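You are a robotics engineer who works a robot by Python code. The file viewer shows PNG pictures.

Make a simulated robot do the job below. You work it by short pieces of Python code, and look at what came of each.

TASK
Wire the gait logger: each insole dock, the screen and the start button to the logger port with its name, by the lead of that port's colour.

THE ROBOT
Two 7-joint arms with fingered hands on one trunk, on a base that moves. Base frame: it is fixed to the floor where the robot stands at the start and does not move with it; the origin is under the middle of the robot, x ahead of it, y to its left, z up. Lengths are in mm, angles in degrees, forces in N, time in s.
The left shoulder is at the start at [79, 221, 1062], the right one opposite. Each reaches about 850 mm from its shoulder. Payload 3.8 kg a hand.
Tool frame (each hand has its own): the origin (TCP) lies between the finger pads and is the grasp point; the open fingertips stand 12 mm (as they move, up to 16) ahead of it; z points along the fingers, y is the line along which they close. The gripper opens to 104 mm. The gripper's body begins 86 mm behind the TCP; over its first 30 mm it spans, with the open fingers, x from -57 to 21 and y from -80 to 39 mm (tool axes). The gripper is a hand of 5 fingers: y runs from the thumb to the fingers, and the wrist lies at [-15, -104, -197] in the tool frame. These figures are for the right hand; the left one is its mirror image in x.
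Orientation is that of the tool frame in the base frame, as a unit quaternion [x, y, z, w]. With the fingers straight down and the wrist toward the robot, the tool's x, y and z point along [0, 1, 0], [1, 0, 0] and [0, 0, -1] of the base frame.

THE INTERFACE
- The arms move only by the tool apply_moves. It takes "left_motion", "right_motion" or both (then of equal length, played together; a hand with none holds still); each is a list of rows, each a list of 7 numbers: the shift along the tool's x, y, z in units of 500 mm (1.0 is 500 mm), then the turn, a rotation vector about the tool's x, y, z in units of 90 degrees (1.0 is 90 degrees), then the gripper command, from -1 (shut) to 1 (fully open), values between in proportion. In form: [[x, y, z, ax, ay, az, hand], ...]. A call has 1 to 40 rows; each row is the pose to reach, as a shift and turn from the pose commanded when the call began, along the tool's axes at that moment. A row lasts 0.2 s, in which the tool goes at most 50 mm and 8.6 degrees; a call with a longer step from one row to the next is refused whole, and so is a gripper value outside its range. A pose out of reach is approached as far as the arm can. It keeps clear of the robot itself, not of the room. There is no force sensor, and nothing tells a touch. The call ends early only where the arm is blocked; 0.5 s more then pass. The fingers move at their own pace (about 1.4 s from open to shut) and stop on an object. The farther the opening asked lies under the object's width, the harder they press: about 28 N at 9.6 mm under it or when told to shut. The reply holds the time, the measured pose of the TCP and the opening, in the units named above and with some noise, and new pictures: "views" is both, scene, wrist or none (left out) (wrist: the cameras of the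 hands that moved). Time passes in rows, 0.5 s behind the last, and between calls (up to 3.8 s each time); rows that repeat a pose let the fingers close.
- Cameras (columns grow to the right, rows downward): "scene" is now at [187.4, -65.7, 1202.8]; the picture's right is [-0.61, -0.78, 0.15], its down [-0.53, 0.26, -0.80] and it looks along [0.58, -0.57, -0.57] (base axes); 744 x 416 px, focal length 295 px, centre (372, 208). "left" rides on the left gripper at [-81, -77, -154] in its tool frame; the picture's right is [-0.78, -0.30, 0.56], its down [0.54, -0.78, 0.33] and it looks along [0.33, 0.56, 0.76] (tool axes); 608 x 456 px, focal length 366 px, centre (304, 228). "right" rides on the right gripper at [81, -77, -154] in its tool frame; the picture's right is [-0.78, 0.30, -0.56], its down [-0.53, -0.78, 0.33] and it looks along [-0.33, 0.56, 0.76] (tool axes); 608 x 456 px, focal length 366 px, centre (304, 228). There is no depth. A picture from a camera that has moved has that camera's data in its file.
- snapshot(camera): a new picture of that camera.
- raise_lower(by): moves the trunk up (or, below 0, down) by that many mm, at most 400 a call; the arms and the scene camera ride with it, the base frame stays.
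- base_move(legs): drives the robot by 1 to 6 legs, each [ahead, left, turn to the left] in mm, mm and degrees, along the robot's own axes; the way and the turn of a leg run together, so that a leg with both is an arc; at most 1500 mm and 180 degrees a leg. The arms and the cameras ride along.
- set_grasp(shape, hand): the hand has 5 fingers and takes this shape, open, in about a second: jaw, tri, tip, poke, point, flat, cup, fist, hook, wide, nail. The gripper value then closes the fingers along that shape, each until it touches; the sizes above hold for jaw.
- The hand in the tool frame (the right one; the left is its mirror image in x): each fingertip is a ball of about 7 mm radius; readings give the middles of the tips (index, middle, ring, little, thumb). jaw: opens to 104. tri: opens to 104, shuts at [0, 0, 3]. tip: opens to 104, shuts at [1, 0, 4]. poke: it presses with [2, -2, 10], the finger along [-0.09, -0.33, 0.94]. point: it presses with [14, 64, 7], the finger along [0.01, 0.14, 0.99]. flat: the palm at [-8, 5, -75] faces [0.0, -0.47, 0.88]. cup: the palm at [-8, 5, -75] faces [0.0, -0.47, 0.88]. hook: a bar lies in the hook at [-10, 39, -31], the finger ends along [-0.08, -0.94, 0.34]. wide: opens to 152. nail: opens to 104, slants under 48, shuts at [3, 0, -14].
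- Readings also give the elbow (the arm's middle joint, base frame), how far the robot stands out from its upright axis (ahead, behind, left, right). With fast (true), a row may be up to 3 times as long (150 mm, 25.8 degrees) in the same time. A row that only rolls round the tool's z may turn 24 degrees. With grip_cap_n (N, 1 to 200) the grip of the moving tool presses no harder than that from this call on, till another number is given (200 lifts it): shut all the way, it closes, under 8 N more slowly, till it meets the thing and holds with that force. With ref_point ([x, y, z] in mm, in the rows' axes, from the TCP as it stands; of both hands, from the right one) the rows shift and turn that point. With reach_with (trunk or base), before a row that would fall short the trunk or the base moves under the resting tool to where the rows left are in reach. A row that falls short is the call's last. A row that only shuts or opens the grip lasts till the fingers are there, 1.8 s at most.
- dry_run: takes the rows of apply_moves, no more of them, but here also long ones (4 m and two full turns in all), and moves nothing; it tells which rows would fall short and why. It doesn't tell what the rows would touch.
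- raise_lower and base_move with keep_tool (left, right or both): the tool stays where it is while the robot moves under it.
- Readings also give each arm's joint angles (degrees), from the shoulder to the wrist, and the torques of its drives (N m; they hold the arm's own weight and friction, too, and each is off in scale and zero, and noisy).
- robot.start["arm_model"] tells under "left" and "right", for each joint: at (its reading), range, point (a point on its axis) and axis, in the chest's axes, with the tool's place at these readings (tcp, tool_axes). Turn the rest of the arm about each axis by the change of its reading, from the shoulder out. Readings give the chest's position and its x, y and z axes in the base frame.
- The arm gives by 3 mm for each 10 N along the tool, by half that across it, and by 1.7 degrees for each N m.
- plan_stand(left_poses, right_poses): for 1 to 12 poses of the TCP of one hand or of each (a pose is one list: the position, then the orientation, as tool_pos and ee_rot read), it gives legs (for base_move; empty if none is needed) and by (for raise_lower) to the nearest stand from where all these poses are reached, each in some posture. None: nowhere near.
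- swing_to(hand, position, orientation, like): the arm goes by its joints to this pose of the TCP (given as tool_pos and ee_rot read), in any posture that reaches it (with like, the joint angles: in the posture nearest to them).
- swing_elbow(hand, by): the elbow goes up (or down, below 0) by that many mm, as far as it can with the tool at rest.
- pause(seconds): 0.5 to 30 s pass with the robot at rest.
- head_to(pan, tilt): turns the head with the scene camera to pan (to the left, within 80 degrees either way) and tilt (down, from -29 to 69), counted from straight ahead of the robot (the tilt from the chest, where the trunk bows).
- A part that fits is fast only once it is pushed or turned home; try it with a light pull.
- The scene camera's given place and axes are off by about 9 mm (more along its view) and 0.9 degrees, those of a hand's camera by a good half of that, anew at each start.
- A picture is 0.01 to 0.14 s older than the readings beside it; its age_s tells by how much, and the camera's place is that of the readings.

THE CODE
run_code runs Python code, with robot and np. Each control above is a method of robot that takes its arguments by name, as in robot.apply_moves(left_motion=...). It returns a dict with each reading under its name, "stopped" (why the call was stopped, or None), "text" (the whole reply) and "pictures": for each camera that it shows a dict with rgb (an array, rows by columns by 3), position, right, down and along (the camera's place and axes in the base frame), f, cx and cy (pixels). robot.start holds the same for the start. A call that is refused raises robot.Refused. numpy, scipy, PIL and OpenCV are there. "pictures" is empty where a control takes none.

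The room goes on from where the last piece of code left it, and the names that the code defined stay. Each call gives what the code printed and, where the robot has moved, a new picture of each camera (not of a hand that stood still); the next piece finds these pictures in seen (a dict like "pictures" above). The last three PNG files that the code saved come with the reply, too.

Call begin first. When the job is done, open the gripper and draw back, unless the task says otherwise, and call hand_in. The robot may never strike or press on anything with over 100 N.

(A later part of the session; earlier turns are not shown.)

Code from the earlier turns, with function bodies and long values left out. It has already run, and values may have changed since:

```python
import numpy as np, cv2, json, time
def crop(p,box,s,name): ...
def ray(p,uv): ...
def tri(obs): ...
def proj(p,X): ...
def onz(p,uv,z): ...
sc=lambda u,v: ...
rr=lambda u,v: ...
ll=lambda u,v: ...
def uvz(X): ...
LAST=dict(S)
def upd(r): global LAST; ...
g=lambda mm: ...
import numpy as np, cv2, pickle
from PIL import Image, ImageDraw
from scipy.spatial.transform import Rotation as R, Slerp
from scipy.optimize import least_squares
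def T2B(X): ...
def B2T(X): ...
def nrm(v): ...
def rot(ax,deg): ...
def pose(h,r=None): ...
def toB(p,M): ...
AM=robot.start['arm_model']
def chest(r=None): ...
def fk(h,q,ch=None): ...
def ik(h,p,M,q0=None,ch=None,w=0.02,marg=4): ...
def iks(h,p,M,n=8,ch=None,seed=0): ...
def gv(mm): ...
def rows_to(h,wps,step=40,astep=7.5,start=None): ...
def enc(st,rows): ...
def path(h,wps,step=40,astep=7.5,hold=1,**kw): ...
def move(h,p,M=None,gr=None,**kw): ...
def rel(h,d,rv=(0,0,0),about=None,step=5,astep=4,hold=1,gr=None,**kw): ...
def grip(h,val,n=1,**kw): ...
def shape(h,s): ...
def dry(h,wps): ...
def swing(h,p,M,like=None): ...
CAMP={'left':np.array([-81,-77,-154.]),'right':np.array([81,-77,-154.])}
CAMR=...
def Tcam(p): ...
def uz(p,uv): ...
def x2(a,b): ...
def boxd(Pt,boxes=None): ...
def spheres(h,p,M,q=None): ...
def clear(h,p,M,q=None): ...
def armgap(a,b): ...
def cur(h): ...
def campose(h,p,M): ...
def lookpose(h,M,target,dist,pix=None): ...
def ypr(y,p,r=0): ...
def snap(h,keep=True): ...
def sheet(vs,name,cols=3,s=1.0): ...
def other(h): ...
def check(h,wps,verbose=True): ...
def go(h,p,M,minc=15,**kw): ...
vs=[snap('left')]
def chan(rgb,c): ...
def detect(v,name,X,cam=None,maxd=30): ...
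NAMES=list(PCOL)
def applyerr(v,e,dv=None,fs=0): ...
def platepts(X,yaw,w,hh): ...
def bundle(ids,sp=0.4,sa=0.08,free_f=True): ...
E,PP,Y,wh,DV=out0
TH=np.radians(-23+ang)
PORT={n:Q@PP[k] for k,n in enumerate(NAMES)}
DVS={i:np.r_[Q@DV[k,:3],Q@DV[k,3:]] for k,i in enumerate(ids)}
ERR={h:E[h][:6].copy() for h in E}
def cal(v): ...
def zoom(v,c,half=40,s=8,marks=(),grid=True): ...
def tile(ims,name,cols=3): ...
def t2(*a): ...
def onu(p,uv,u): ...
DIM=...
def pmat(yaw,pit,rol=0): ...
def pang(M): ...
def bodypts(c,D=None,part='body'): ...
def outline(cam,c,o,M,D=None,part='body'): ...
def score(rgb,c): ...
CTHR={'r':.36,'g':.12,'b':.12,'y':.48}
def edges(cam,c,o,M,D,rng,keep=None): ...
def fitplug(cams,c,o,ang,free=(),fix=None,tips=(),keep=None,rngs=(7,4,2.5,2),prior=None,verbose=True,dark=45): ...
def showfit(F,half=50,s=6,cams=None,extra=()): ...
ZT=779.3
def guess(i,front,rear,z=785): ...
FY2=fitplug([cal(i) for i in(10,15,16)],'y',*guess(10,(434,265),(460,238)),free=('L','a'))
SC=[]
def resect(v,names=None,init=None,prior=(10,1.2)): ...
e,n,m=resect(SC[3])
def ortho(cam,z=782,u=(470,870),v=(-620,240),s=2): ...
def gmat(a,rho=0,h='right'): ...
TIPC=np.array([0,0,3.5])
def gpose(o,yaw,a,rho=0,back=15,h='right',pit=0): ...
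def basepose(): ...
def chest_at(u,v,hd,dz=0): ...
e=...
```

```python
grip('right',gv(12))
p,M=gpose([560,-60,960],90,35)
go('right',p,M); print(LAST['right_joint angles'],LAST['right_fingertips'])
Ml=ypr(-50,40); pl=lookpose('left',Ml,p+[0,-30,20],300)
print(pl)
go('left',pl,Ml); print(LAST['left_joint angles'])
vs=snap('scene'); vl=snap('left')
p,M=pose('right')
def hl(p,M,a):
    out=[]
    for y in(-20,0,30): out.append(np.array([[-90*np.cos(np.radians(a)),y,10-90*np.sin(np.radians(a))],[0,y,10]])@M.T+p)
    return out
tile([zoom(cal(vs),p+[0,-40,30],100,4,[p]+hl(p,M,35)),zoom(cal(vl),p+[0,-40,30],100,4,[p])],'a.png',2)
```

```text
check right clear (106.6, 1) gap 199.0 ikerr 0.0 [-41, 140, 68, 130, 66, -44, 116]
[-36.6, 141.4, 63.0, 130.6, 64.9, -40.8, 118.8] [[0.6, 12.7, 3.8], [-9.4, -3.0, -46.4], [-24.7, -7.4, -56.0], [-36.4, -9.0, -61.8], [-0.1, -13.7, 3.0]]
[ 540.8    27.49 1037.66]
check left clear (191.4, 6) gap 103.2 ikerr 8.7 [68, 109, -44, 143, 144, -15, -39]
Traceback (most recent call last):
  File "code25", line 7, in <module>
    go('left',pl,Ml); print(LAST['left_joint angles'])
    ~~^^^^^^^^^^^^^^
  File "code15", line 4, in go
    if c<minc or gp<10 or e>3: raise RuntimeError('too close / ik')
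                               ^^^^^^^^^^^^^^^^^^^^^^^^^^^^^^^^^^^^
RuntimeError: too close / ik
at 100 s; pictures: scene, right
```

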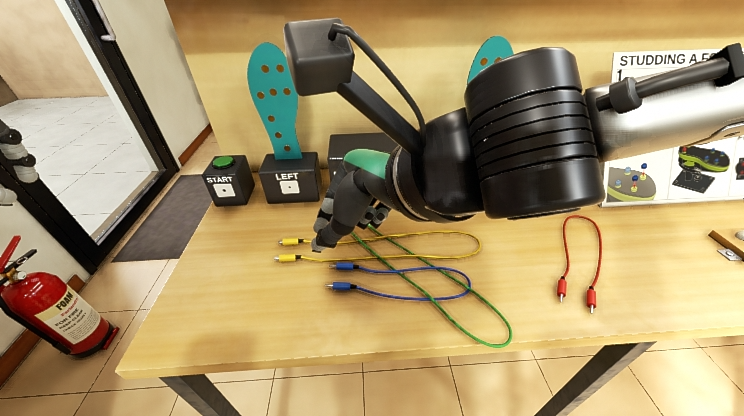

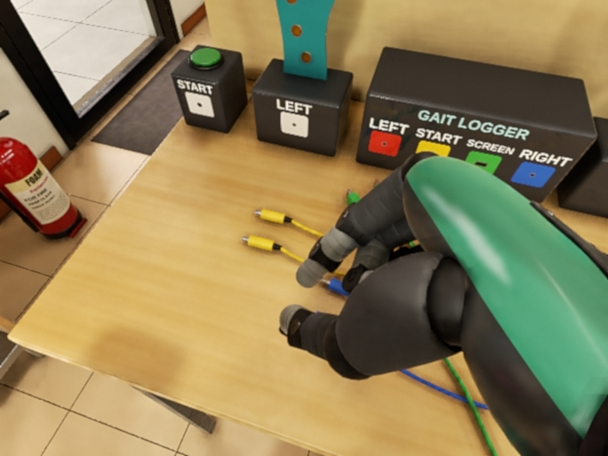

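```python
M=np.array([[.6,0,.8],[.8,0,-.6],[0,1,0]]).T; p=np.array([600,-60,960.])
go('right',p,M); print(LAST['right_joint angles'],LAST['right_fingertips'])
vs=snap('scene'); p,M=pose('right')
def hl(p,M,a,y=15):
    return np.array([[-100*np.cos(np.radians(a)),y,10-100*np.sin(np.radians(a))],[0,y,10]])@M.T+p
tips=[np.array(t)@M.T+p for t in LAST['right_fingertips']]
tile([zoom(cal(vs),p+[0,-50,0],80,7,[p]+tips+[hl(p,M,a) for a in(30,40,50)])],'a.png',1)
```

```text
check right clear (119.3, 6) gap 213.1 ikerr 5.1 [-65, 131, 70, 123, 42, -12, 171]
Traceback (most recent call last):
  File "code26", line 3, in <module>
    go('right',p,M); print(LAST['right_joint angles'],LAST['right_fingertips'])
    ~~^^^^^^^^^^^^^
  File "code15", line 4, in go
    if c<minc or gp<10 or e>3: raise RuntimeError('too close / ik')
                               ^^^^^^^^^^^^^^^^^^^^^^^^^^^^^^^^^^^^
RuntimeError: too close / ik
at 100 s; pictures: none, as the robot has not moved
```

```python
lib7=r'''
_AX={h:np.array([nrm(a) for a in AM[h]['axis']]) for h in AM}; _PT={h:np.array(AM[h]['point']) for h in AM}
def _rod(a,t):
    K=np.array([[0,-a[2],a[1]],[a[2],0,-a[0]],[-a[1],a[0],0]]); return np.eye(3)+np.sin(t)*K+(1-np.cos(t))*K@K
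def fkj(h,q,ch):
    m=AM[h]; cp,C=ch; Rm=C.copy(); t=cp.copy(); pts=np.zeros((7,3)); ax=np.zeros((7,3))
    for i in range(7):
        p=_PT[h][i]; pts[i]=Rm@p+t; ax[i]=Rm@_AX[h][i]; Ri=_rod(_AX[h][i],np.radians(q[i]-m['at'][i])); t=t+Rm@(p-Ri@p); Rm=Rm@Ri
    return Rm@np.array(m['tcp'])+t,Rm@np.array(m['tool_axes']).T,pts,ax
def ik(h,p,M,q0=None,ch=None,w=0.02,marg=4,it=40):
    rg=np.array(AM[h]['range']); lo=rg[:,0]+marg; hi=rg[:,1]-marg; mid=(lo+hi)/2; ch=ch or chest()
    q=np.clip(np.array(LAST[h+'_joint angles'] if q0 is None else q0,float),lo,hi)
    for k in range(it):
        a,B,pts,ax=fkj(h,q,ch); e=np.r_[p-a,R.from_matrix(M@B.T).as_rotvec()*300]
        if np.linalg.norm(e)<.3 and (k>=it-15 or w<.01): break
        J=np.vstack([np.cross(ax,a-pts).T,300*ax.T])*np.pi/180
        z=-(w*500 if k<it-15 else 0)*((q-mid)/(hi-lo)*2)**5; act=np.ones(7)
        for _ in range(3):
            Ja=J*act; Ji=Ja.T@np.linalg.inv(Ja@Ja.T+.05*np.eye(6)); dq=Ji@e+act*(z-Ji@Ja@z)
            bad=((q<=lo+1e-6)&(dq<0))|((q>=hi-1e-6)&(dq>0))
            if not (bad&(act>0)).any(): break
            act[bad]=0
        dq*=min(1,20/max(np.abs(dq).max(),1e-9)); q=np.clip(q+dq,lo,hi)
    a,B,_,_=fkj(h,q,ch); return q,np.linalg.norm(np.r_[p-a,R.from_matrix(M@B.T).as_rotvec()*300])
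def margin(h,q):
    rg=np.array(AM[h]['range']); return float(np.minimum(q-rg[:,0],rg[:,1]-q).min())
def seen_clear(o,X,others,skip=35):
    d=X-o; L=np.linalg.norm(d); Pt=o+np.linspace(0.05,1-skip/L,25)[:,None]*d; m=boxd(Pt).min()+20
    for a in others:
        A,ra=spheres(*a); m=min(m,(np.linalg.norm(Pt[:,None]-A[None],axis=2)-ra[None]).min())
    return m
def findview(h,X,dirs,dists,others=None,minc=25,ming=25,top=6,ch=None,q0=None):
    others=others or [cur(other(h))]; X=np.array(X,float); out=[]; q0=np.array(LAST[h+'_joint angles'] if q0 is None else q0)
    pixs=[(420,230),(500,250),(400,110),(430,350),(300,80),(510,370),(510,110)]
    if h=='right': pixs=[(608-a,b) for a,b in pixs]
    for az,el in dirs:
        d=np.array([np.cos(np.radians(el))*np.cos(np.radians(az)),np.cos(np.radians(el))*np.sin(np.radians(az)),-np.sin(np.radians(el))])
        for dist in dists:
            o=X-d*dist
            if seen_clear(o,X,others)<3: continue
            for px in pixs:
                c=CAMR[h]@nrm([(px[0]-304)/366.5,(px[1]-228)/366.5,1]); M0=R.align_vectors([d],[c])[0].as_matrix()
                for ro in range(0,360,15):
                    M=rot(d,ro)@M0; p=o-M@CAMP[h]
                    if clear(h,p,M)[0]<minc or min(armgap((h,p,M),a) for a in others)<ming: continue
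                    q,e=ik(h,p,M,q0,ch,it=25)
                    if e>1: continue
                    cl=clear(h,p,M,q)[0] if ch is None else clear(h,p,M)[0]; gp=min(armgap((h,p,M,q if ch is None else None),a) for a in others)
                    if cl<minc or gp<ming: continue
                    out.append((min(margin(h,q),25)+.3*min(cl,60)+.3*min(gp,70)-.15*dist-.04*np.abs(q-q0).sum()-.02*np.hypot(px[0]-304,px[1]-228)+min(abs(q[5]),25)*.4,p,M,q,(az,el,dist,px,cl,gp)))
    out.sort(key=lambda x:-x[0])
    for o in out[:top]: print(round(o[0],1),o[1],np.round(o[3]).astype(int).tolist(),o[4])
    return out
'''
open('lib7.py','w').write(lib7); exec(lib7)
t=time.time()
p,M=gpose([700,-20,900],60,35)
q,e=ik('right',p,M); print(q,e)
oo=findview('left',p+[-10,-20,10],[(-30,0),(-30,15),(-45,10),(-60,10)],[230,280],others=[('right',p,M,q)]); print(time.time()-t,len(oo))
```

```text
[-62.   143.    75.11 117.92  45.97 -58.67 134.42] 87.61600270767376
26.4 [702.96  48.81 949.2 ] [102, 80, -108, 115, 76, 27, 5] (-45, 10, 230, (500, 250), 118.6, 80.8)
26.1 [691.99  64.24 879.43] [76, 77, -67, 117, 83, -28, -27] (-45, 10, 230, (300, 80), 98.8, 56.2)
25.7 [678.61  56.28 857.65] [74, 77, -69, 115, 97, -25, -29] (-45, 10, 230, (300, 80), 76.9, 56.9)
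25.7 [734.46  49.67 940.15] [67, 70, -53, 105, 129, -27, -90] (-60, 10, 230, (400, 110), 131.4, 73.6)
25.6 [732.85  53.94 914.63] [66, 69, -54, 102, 133, -29, -81] (-60, 10, 230, (400, 110), 118.4, 74.6)
25.6 [725.46  54.74 889.78] [64, 68, -55, 99, 137, -31, -73] (-60, 10, 230, (400, 110), 104.0, 74.7)
9.200539827346802 326
at 100 s; pictures: none, as the robot has not moved
```

```python
lib8=r'''
def drive(u,v,hd):
    b=basepose(); d=rot([0,0,1],-b[2])@np.array([u-b[0],v-b[1],0]); dh=hd-b[2]
    legs=[[float(d[0]),float(d[1]),0.]]+([[0.,0.,float(dh)]] if abs(dh)>1 else [])
    r=upd(robot.base_move(legs=legs)); print('base',basepose()); return r
def swcheck(h,q1,q0=None):
    q0=np.array(LAST[h+'_joint angles'] if q0 is None else q0); cl=(1e9,0); gp=1e9; zs=[]
    for t in np.linspace(0,1,25):
        q=q0+(np.array(q1)-q0)*t; p,M,_=fk(h,q); cl=min(cl,clear(h,p,M,q)); gp=min(gp,armgap((h,p,M,q),cur(other(h)))); zs.append(p)
    zs=np.array(zs); print('swing',h,'clear',cl,'gap',gp,'range',zs.min(0),zs.max(0)); return cl[0],gp
def sw(h,p,M,like=None,minc=30):
    q,e=ik(h,p,M,like)
    if e>2: raise RuntimeError('no ik')
    c,gp=swcheck(h,q)
    if c<minc or gp<20: raise RuntimeError('swing too close')
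    r=swing(h,p,M,q); print(h,LAST[h+'_joint angles'],pose(h)[0]-p); return r
'''
open('lib8.py','w').write(lib8); exec(lib8)
drive(160,60,0)
print(pose('right')[0],pose('left')[0],LAST['stands out'])
p,M=gpose([660,0,950],80,35)
q,e=ik('right',p,M,[45,51,-44,122,42,-58,66]); print(q,e); swcheck('right',q)
```

```text
base [155.71  65.73   0.36]
[610.23 120.28 961.1 ] [ 626.46  421.91 1021.2 ] [505.0, 362.0, 577.0, 445.0]
[ 65.17  55.7  -40.48 133.84  54.57 -76.42  86.68] 0.0822726392823713
swing right clear (105.6, 7) gap 200.6 range [ 609.29 -218.58  948.25] [ 705.62  120.96 1008.28]
at 102 s; pictures: scene, right, left
```

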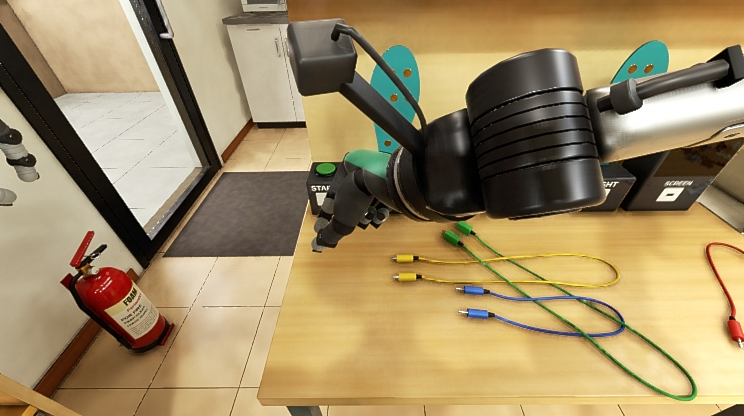

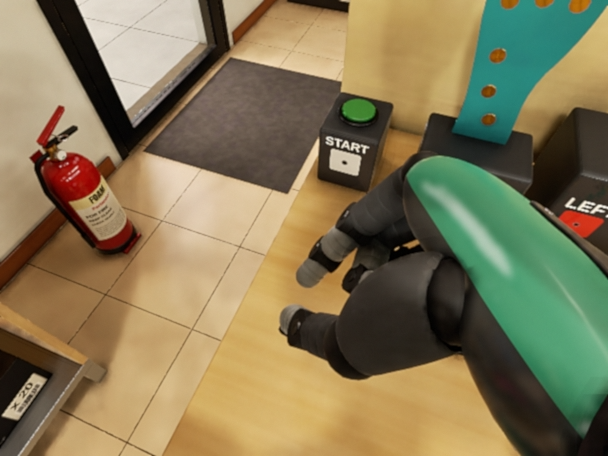

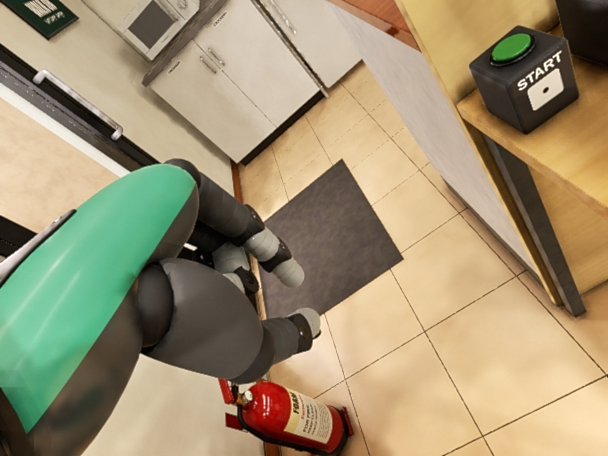

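```python
sw('right',p,M,q)
def chk(v):
    c=cal(v); out={}
    for n in NAMES:
        d=detect(v,n,PORT[n],c)
        if d is not None and d['rms']<.25:
            out[n]=np.round(onu(c,d['cen'],PORT[n][0])-PORT[n],2)[1:]
    print(v['cam'],v.get('id'),out)
for h in ['left','right','scene']: chk(snap(h))
oo=findview('left',gpose(FY2['o'],91,35)[0]+[0,0,30],[(-30,15),(-45,15),(-60,15),(-75,15),(-90,15)],[230,280],others=[('right',*gpose(FY2['o'],91,35),ik('right',*gpose(FY2['o'],91,35))[0])])
```

```text
swing right clear (105.5, 7) gap 200.6 range [ 609.29 -217.23  951.1 ] [ 705.33  120.96 1009.12]
right [68.2, 58.0, -43.8, 134.0, 55.7, -74.2, 87.9] [-0.62  0.42 -0.57]
left 20 {'dSTART': array([0.73, 0.66])}
right 21 {'dSTART': array([0.91, 1.61]), 'dLEFT': array([1.08, 1.38])}
scene 22 {'dSTART': array([-0.77,  0.56]), 'dLEFT': array([-0.14,  0.18])}
27.4 [743.19 110.01 853.94] [80, 52, -78, 117, 45, -33, -36] (-60, 15, 230, (300, 80), 67.0, 85.1)
26.2 [768.55  92.8  851.22] [85, 48, -81, 103, 90, -27, -83] (-75, 15, 230, (300, 80), 67.8, 79.1)
24.7 [719.53  76.52 847.71] [103, 51, -115, 102, 46, 24, 21] (-60, 15, 230, (420, 230), 58.2, 78.0)
24.5 [765.82  89.85 851.36] [69, 45, -63, 95, 117, -34, -94] (-75, 15, 230, (400, 110), 66.7, 92.2)
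24.5 [734.16  62.65 856.33] [59, 35, -48, 85, 130, -52, -97] (-75, 15, 230, (420, 230), 67.3, 71.8)
24.5 [739.06 100.05 878.45] [79, 52, -78, 122, 32, -35, -38] (-60, 15, 230, (300, 80), 67.0, 70.8)
at 106 s; pictures: scene, right
```

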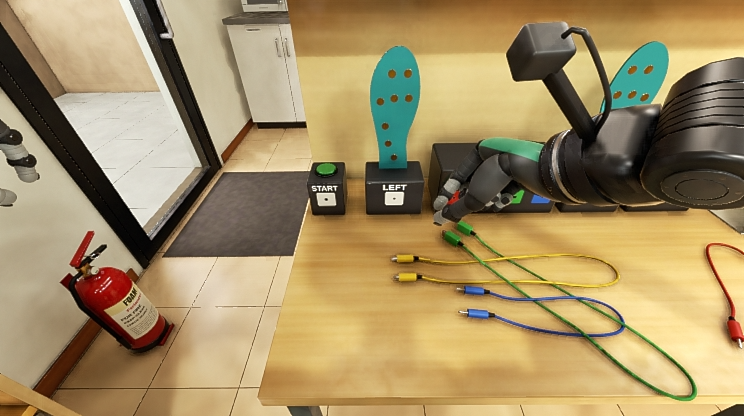

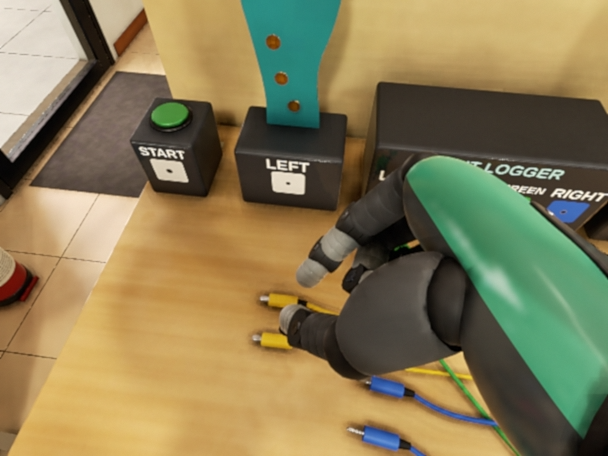

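```python
Ml=oo[0][2]; pl=oo[0][1]+[-25,20,0]
go('left',pl,Ml); print(LAST['left_joint angles'])
grip('right',gv(26))
pg,Mg=gpose([686.5,23,785.1],91,35)
go('right',pg+[0,0,35],Mg,step=25); print(LAST['right_joint angles'],LAST['right_fingertips'])
vl,vr=snap('left'),snap('right')
F=fitplug([cal(vl),cal(vr)],'y',[686.5,23,785.1],[91,0,0])
tile(showfit(F,half=100,s=4),'a.png',2)
```

```text
check left clear (67.5, 15) gap 116.3 ikerr 0.0 [77, 58, -76, 123, 44, -33, -36]
[76.0, 58.3, -75.3, 123.7, 43.1, -33.2, -35.1]
check right clear (46.4, 0) gap 91.4 ikerr 0.0 [57, 54, -54, 121, 48, -52, 72]
[55.7, 53.5, -52.6, 120.5, 48.2, -53.0, 71.4] [[-0.1, 19.3, 4.1], [-9.4, -3.0, -46.4], [-24.7, -7.4, -56.0], [-36.4, -9.0, -61.8], [0.1, -20.5, 3.5]]
fit y o [688.13  23.18 782.66] ang [90.63 -1.98 -0.  ] {} n [16, 44] med 0.21 sd [0.22 0.19 0.33 0.84 1.25 0.  ]
at 111 s; pictures: scene, right, left, a.png
```

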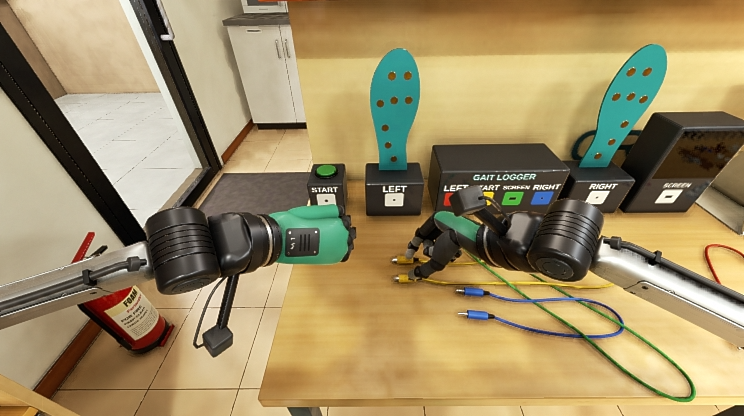

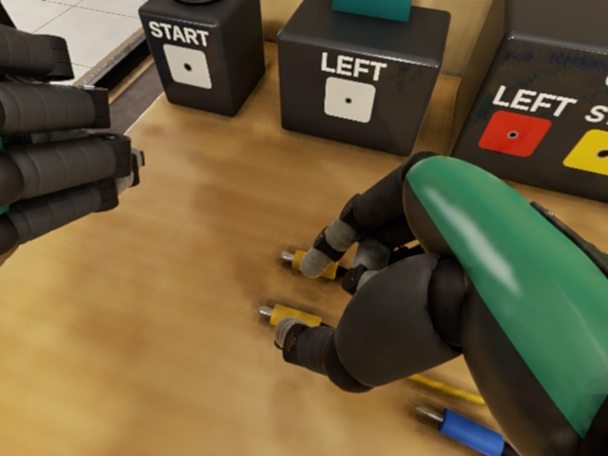

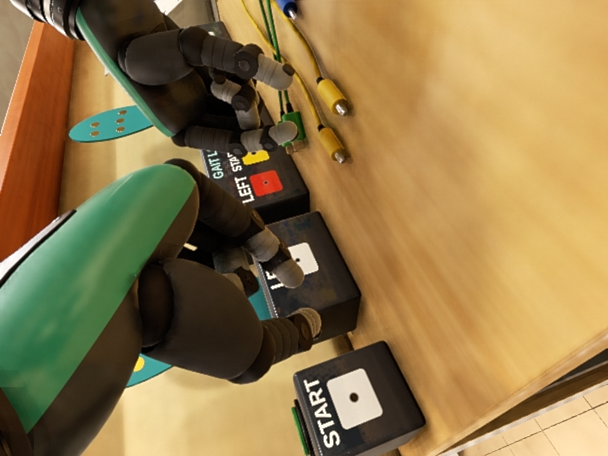

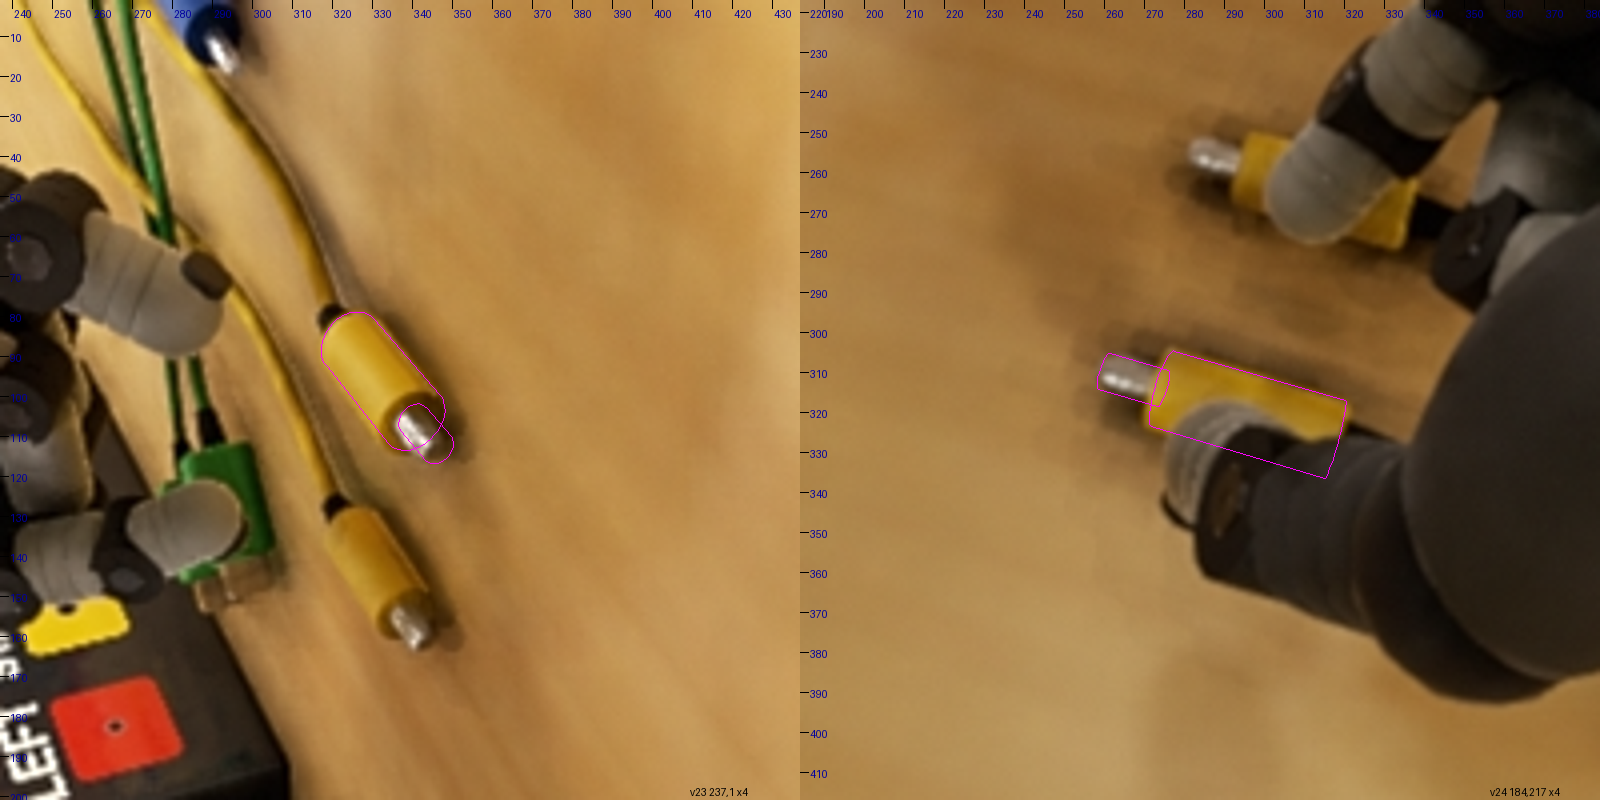

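```python
def refine(v,verbose=False):
    v['tcp']=pose(v['cam'],v['state'])[0] if v['cam']!='scene' else v['position']; dv=np.zeros(6); e=ERR[v['cam']]
    c=applyerr(v,e); ob=[(n,detect(v,n,PORT[n],c,maxd=8)) for n in NAMES]; ob=[(n,d) for n,d in ob if d is not None and d['rms']<.15 and np.linalg.norm(d['cen']-proj(c,PORT[n]))<5]
    def f(x):
        c=applyerr(v,e,x); res=[x/np.repeat([.6,.07],3)]
        for n,d in ob:
            uv=proj(c,platepts(PORT[n],0,*wh)); res+=[(uv[0]-d['cen'])/.15,np.ravel((uv[1:]-uv[0])-(d['quad']-d['cen']))/.4]
        return np.concatenate(res)
    dv=least_squares(f,dv,loss='soft_l1',f_scale=2).x; DVS[v['id']]=dv
    if verbose: print('view',v['id'],v['cam'],[n for n,d in ob],dv)
    return cal(v)
cl_,cr_=refine(vl,True),refine(vr,True)
def scim(c,col):
    d=dict(c); s=score(c['rgb'],col); d['rgb']=cv2.applyColorMap(np.clip(s*320,0,255).astype(np.uint8),cv2.COLORMAP_JET)[...,::-1].copy(); return d
tile([zoom(scim(c,'y'),F['o'],50,6) for c in(cl_,cr_)],'a.png',2)
CTHR['y']=.42
F=fitplug([cl_,cr_,cal(10)],'y',[686.5,23,785.1],[91,0,0])
tile(showfit(F),'b.png',3)
p,M=pose('right'); tips=[np.array(t)@M.T+p for t in LAST['right_fingertips']]
Image.fromarray(zoom(cl_,(230,90),90,6,tips)).rotate(-90).save('c.png')
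```

```text
view 23 left ['dSTART', 'red'] [-1.01 -0.69  0.67  0.   -0.01 -0.06]
view 24 right ['dSTART', 'dLEFT', 'red'] [-0.83  0.96  0.08 -0.11 -0.01  0.03]
fit y o [686.97  23.32 783.99] ang [90.21 -1.01 -0.  ] {} n [33, 45, 59] med 0.22 sd [0.21 0.14 0.3  0.68 0.92 0.  ]
at 111 s; pictures: a.png, b.png, c.png
```

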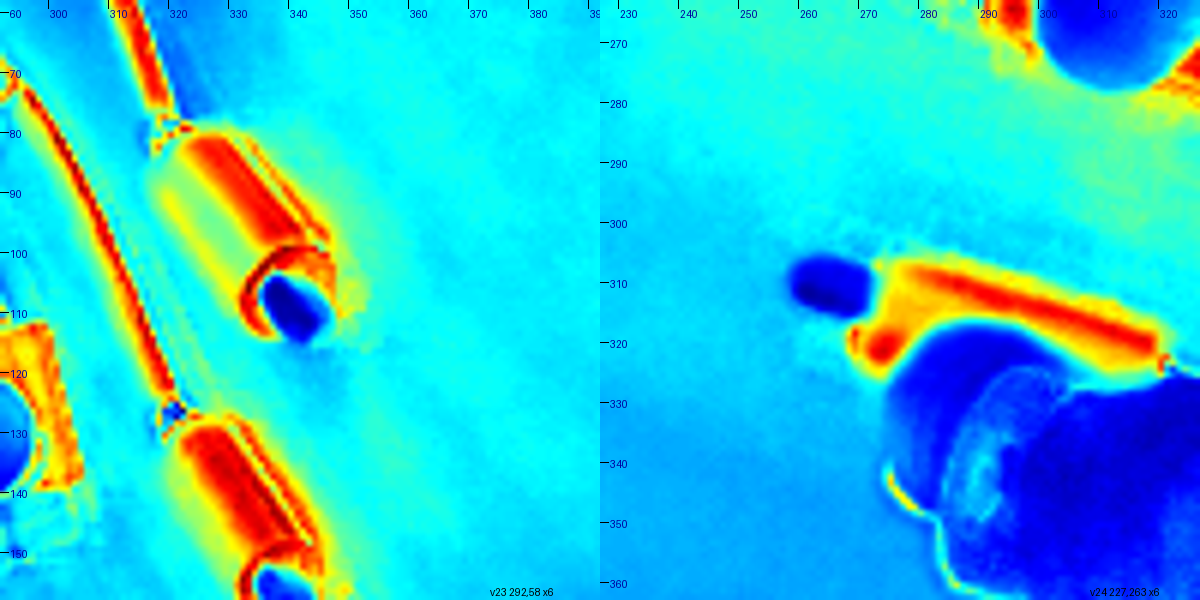

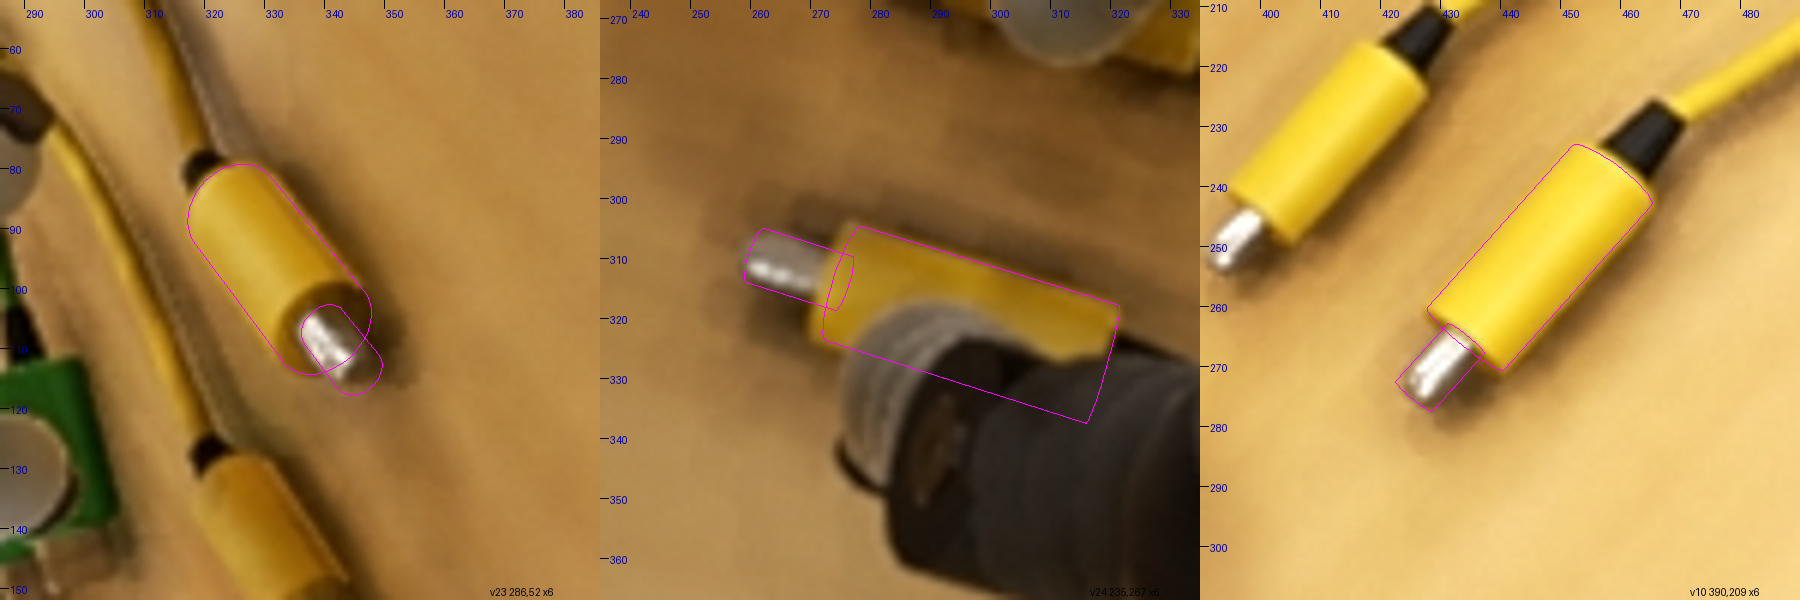

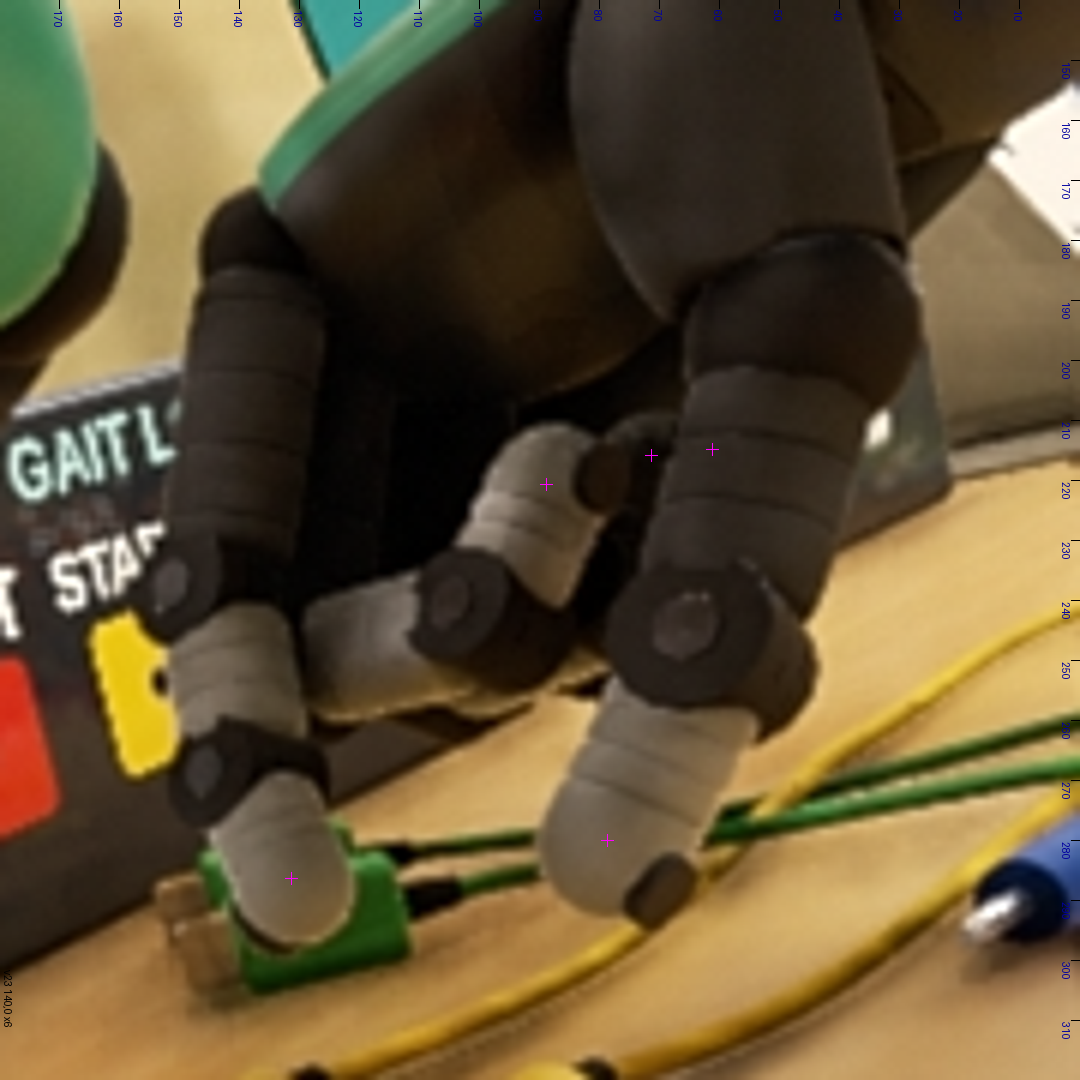

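```python
def settle(h,p,M,tol=.5,n=3,**kw):
    for i in range(n):
        pc,Mc=pose(h)
        if np.linalg.norm(pc-p)<tol and np.degrees(R.from_matrix(Mc.T@M).magnitude())<.5: break
        move(h,p,M,step=8,astep=3,**kw)
    return pose(h)[0]-p
def tipsw(h):
    p,M=pose(h); return np.array(LAST[h+'_fingertips'])@M.T+p
o,d=ray(cl_,(257,104)); p,M=pose('right')
for xx in(-27,-44):
    t=(xx-(M.T@(o-p))[0])/(M.T@d)[0]; X=o+d*t; print(M.T@(X-p),X[2]-(tips[0][2]-7))
pg,Mg=gpose([686.8,23.3,ZT+7.6],90.5,35,back=15)
move('right',pg+[0,0,6],Mg,step=10); print(settle('right',pg+[0,0,6],Mg))
move('right',pg,Mg,step=3); print(pose('right')[0]-pg,tipsw('right')[[0,4]],LAST['right_joint torques'])
vl,vr=snap('left'),snap('right'); cl_,cr_=refine(vl,True),refine(vr,True)
tp=list(tipsw('right')[[0,4]])
tile([np.rot90(zoom(cl_,pg,60,7,tp),-1),zoom(cr_,pg,60,7,tp)],'a.png',2)
```

```text
[-27.    17.46 -28.33] 18.23389442201153
[-44.    28.68 -36.47] 15.18412877500657
[-1.58  0.58 -0.07]
[0.14 0.23 2.53] [[706.38   8.98 789.48]
 [665.57   8.73 790.71]] [11.16, 4.41, 2.64, 2.34, -0.27, -0.17, -0.25]
view 25 left ['dSTART', 'red', 'yel'] [-0.65 -1.25  0.52  0.01 -0.01 -0.04]
view 26 right ['dSTART'] [-0.54  0.18 -0.98 -0.04  0.03  0.02]
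at 116 s; pictures: scene, right, a.png
```

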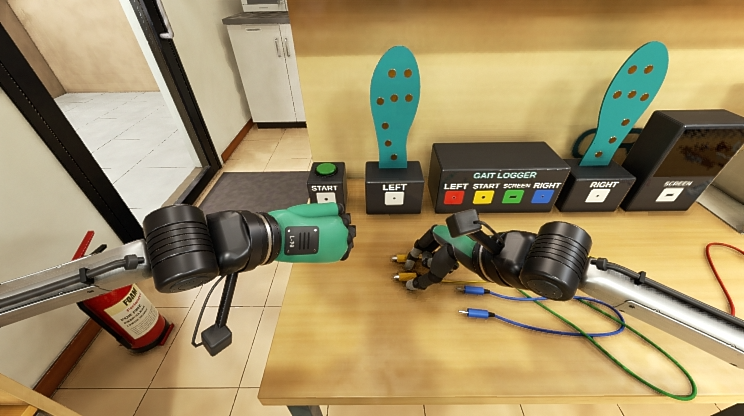

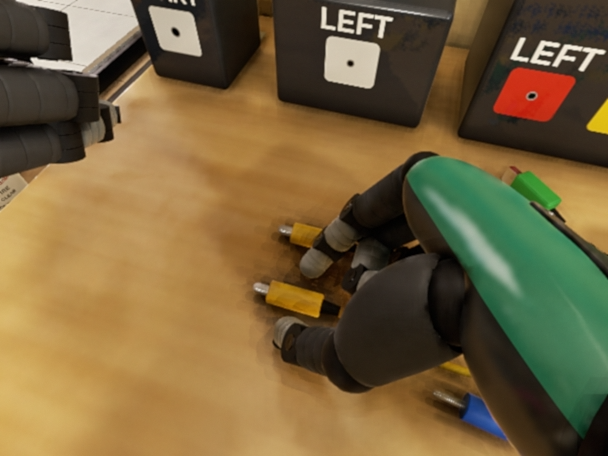

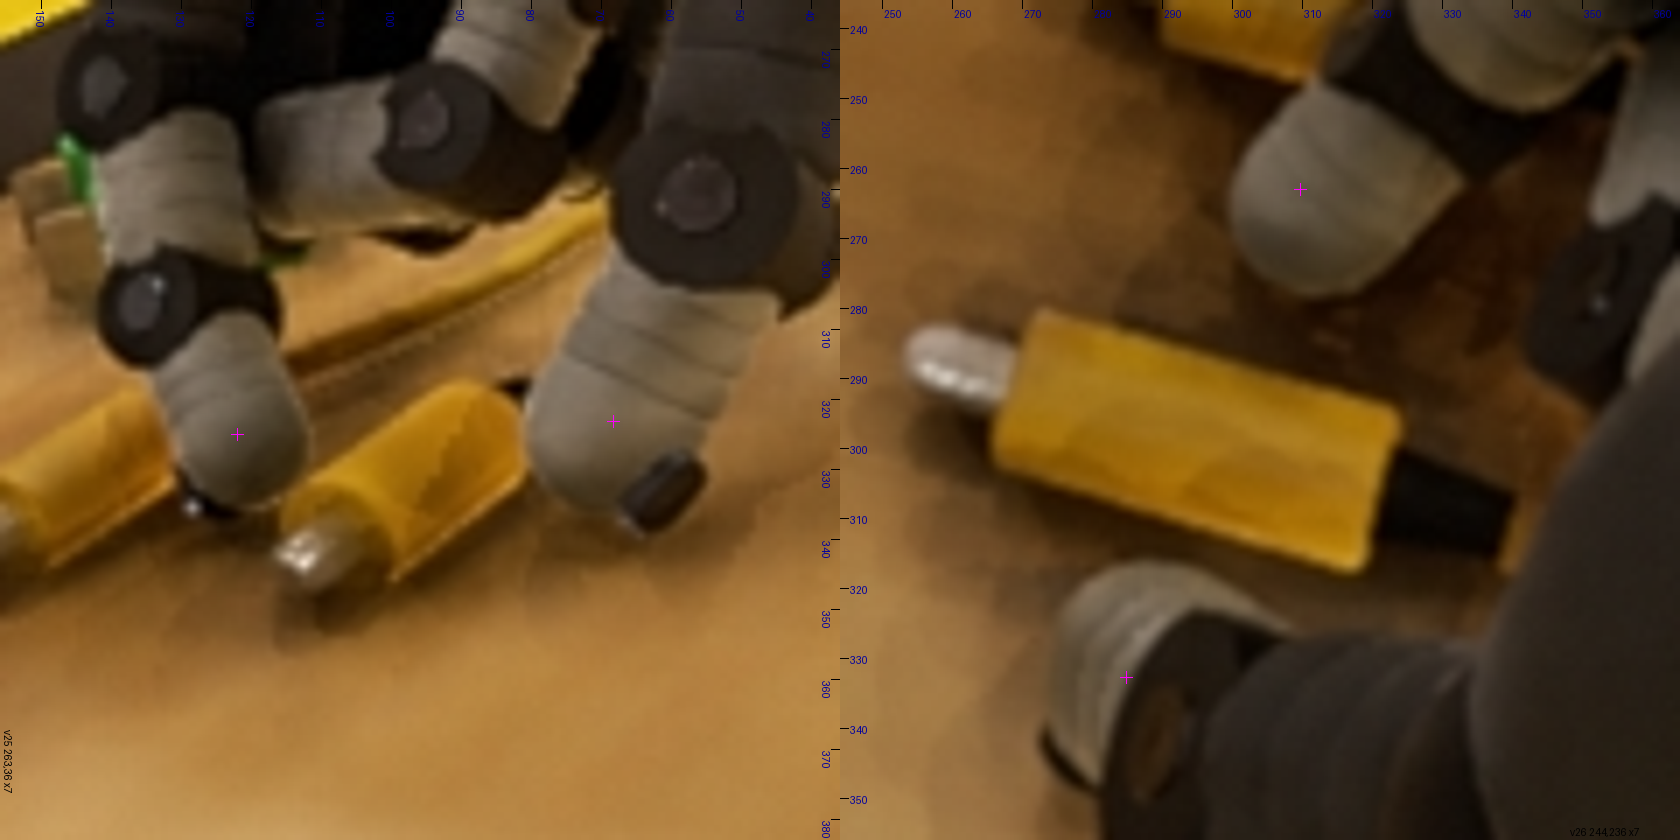

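```python
def st(h='right'):
    p,M=pose(h); print(p,'tips',tipsw(h)[[0,4]].ravel(),'tq',LAST[h+'_joint torques'],'op',LAST[h+'_opening'])
st()
for dz in [2,2,2,-2,-2,-2,-1,-1]:
    rel('right',[0,0,dz]); print(dz,end=' '); st()
```

```text
[687.08   6.52 792.3 ] tips [706.38   8.98 789.48 665.57   8.73 790.71] tq [11.16, 4.41, 2.64, 2.34, -0.27, -0.17, -0.25] op 24.9
2 [687.08   6.84 792.8 ] tips [707.17   9.75 788.93 666.17   8.79 790.07] tq [13.86, 3.93, 3.64, 3.68, -0.32, 0.4, -0.19] op 27.8
2 [688.9    5.89 793.  ] tips [708.98   8.84 789.11 667.9    6.57 789.79] tq [14.89, 4.64, 4.32, 4.45, -0.35, 0.85, -0.11] op 25.0
2 [688.38   4.64 796.  ] tips [708.47   7.58 792.14 666.29   4.83 792.77] tq [15.53, 4.26, 4.58, 4.93, -0.23, 0.96, -0.06] op 25.9
-2 [687.47   6.02 792.8 ] tips [707.55   8.97 788.91 666.46   7.66 790.51] tq [15.21, 3.16, 4.56, 4.39, -0.26, 1.13, -0.08] op 25.1
-2 [688.79   4.37 791.7 ] tips [708.87   7.3  787.78 667.78   6.01 789.43] tq [13.41, 4.26, 3.67, 3.64, -0.19, 0.84, -0.14] op 25.1
-2 [689.01   4.65 791.5 ] tips [709.1    7.59 787.64 668.     6.3  789.17] tq [12.69, 3.14, 3.06, 3.68, -0.16, 0.37, -0.17] op 26.0
-1 [689.17   4.5  791.3 ] tips [709.25   7.43 787.38 668.14   7.84 788.88] tq [11.86, 3.48, 2.61, 3.1, -0.16, 0.18, -0.24] op 27.0
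-1 [689.3    4.44 792.  ] tips [709.38   7.4  788.11 668.78   6.42 788.37] tq [9.85, 3.76, 1.68, 2.04, -0.12, -0.12, -0.39] op 23.9
at 121 s; pictures: scene
```

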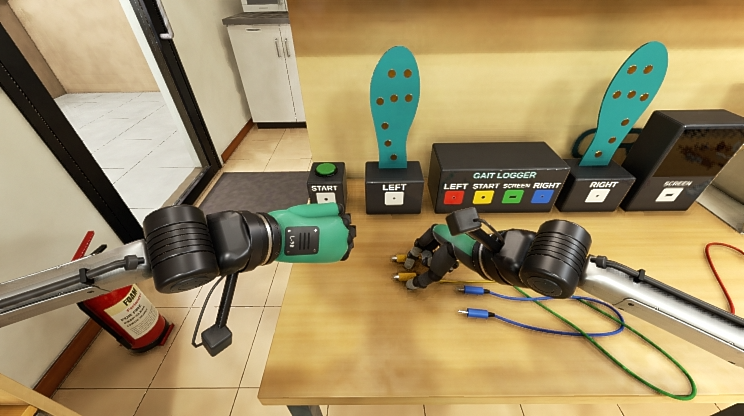

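```python
rel('right',[-1.5,1,3]); st()
grip('right',-1,n=2,grip_cap_n=15); st(); print(LAST['right_fingertips'])
vl,vr=snap('left'),snap('right'); cl_,cr_=refine(vl),refine(vr)
tp=list(tipsw('right')[[0,4]]); A=[np.rot90(zoom(cl_,pg,50,6,tp),-1),zoom(cr_,pg,50,6,tp)]
rel('right',[0,0,15],step=4); st(); print(LAST['right_fingertips'])
vl,vr=snap('left'),snap('right'); cl_,cr_=refine(vl),refine(vr)
tp=list(tipsw('right')[[0,4]]); pp=pose('right')[0]
tile(A+[np.rot90(zoom(cl_,pp,50,6,tp),-1),zoom(cr_,pp,50,6,tp)],'a.png',2)
```

```text
[686.85   7.18 793.6 ] tips [706.94  10.12 789.74 667.36   7.8  790.67] tq [11.69, 3.1, 3.18, 3.94, -0.21, 0.53, -0.14] op 27.1
[686.11   8.09 791.5 ] tips [692.7   10.41 788.83 674.28  11.1  790.11] tq [12.64, 4.41, 3.73, 3.41, -0.41, 0.51, -0.14] op 4.6
[[0.3, 6.6, 3.5], [-8.9, -2.6, -51.1], [-25.1, -7.0, -59.6], [-35.8, -7.9, -65.2], [1.8, -11.8, 2.9]]
[686.64   6.58 805.2 ] tips [692.01  10.9  802.23 678.93   8.32 802.78] tq [14.84, 3.38, 4.47, 4.42, -0.25, 1.09, -0.08] op 0.0
[[1.8, 5.4, 4.9], [-9.0, -3.5, -48.0], [-25.7, -7.8, -56.4], [-36.4, -8.1, -61.9], [0.1, -7.7, 3.0]]
at 125 s; pictures: scene, right, a.png
```

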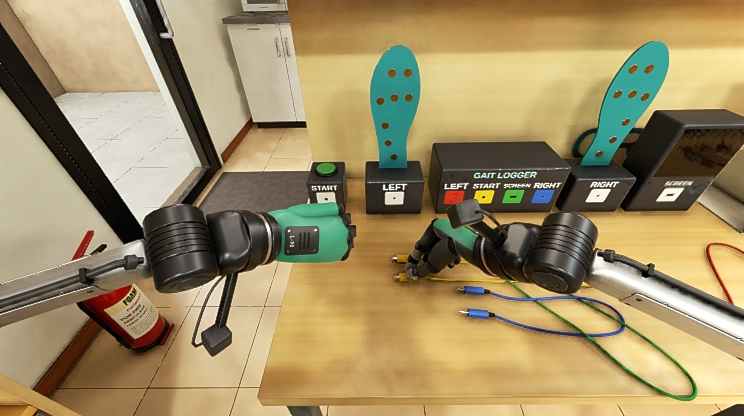

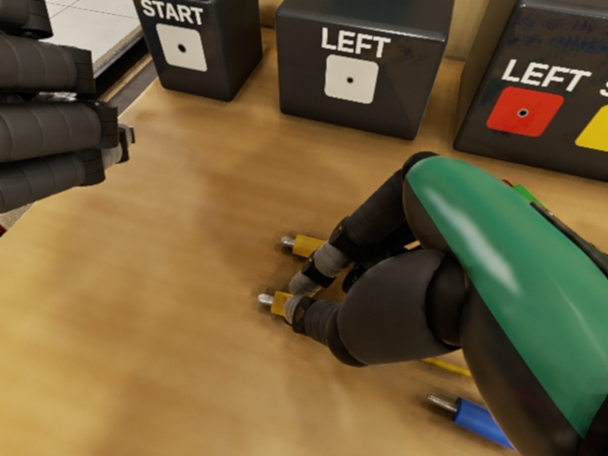

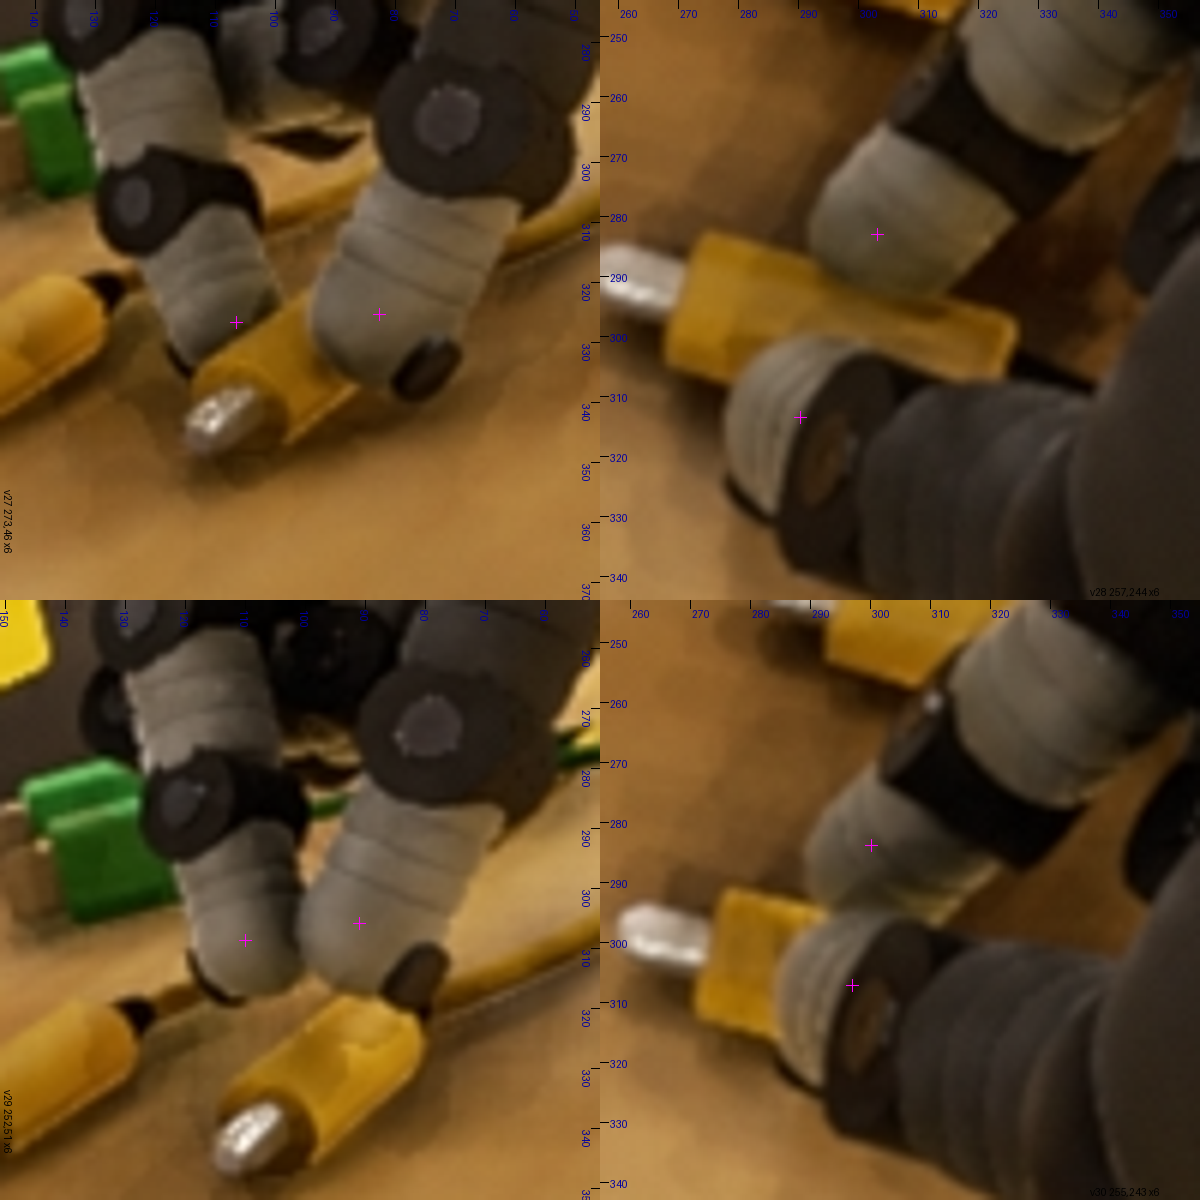

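```python
grip('right',gv(20),grip_cap_n=200)
pg,Mg=gpose([686.8,23.3,ZT+55],90.5,10,back=15)
go('right',pg,Mg,step=20)
shape('right','nail'); grip('right',gv(22)); st(); print(LAST['right_fingertips'])
pg,Mg=gpose([686.8,23.3,ZT+25],90.5,10,back=15)
go('right',pg,Mg,step=20,minc=-20)
vl,vr=snap('left'),snap('right'); cl_,cr_=refine(vl),refine(vr)
tp=list(tipsw('right')[[0,4]]); pp=pose('right')[0]+[0,0,15]
tile([np.rot90(zoom(cl_,pp,70,6,tp),-1),zoom(cr_,pp,70,6,tp)],'a.png',2)
```

```text
check right clear (37.6, 1) gap 57.8 ikerr 0.0 [71, 42, -61, 120, 40, -84, 70]
[685.91   8.65 838.4 ] tips [702.2    9.   853.59 667.91   7.7  854.39] tq [17.37, 0.91, 4.45, 3.22, -0.52, 0.59, -0.04] op 21.3
[[2.9, 16.3, -14.9], [-9.0, -4.1, -48.1], [-24.5, -7.3, -55.3], [-35.9, -8.4, -61.4], [2.0, -18.0, -15.9]]
check right clear (34.2, 0) gap 42.8 ikerr 0.0 [69, 42, -64, 119, 37, -80, 70]
at 131 s; pictures: scene, right, a.png
```

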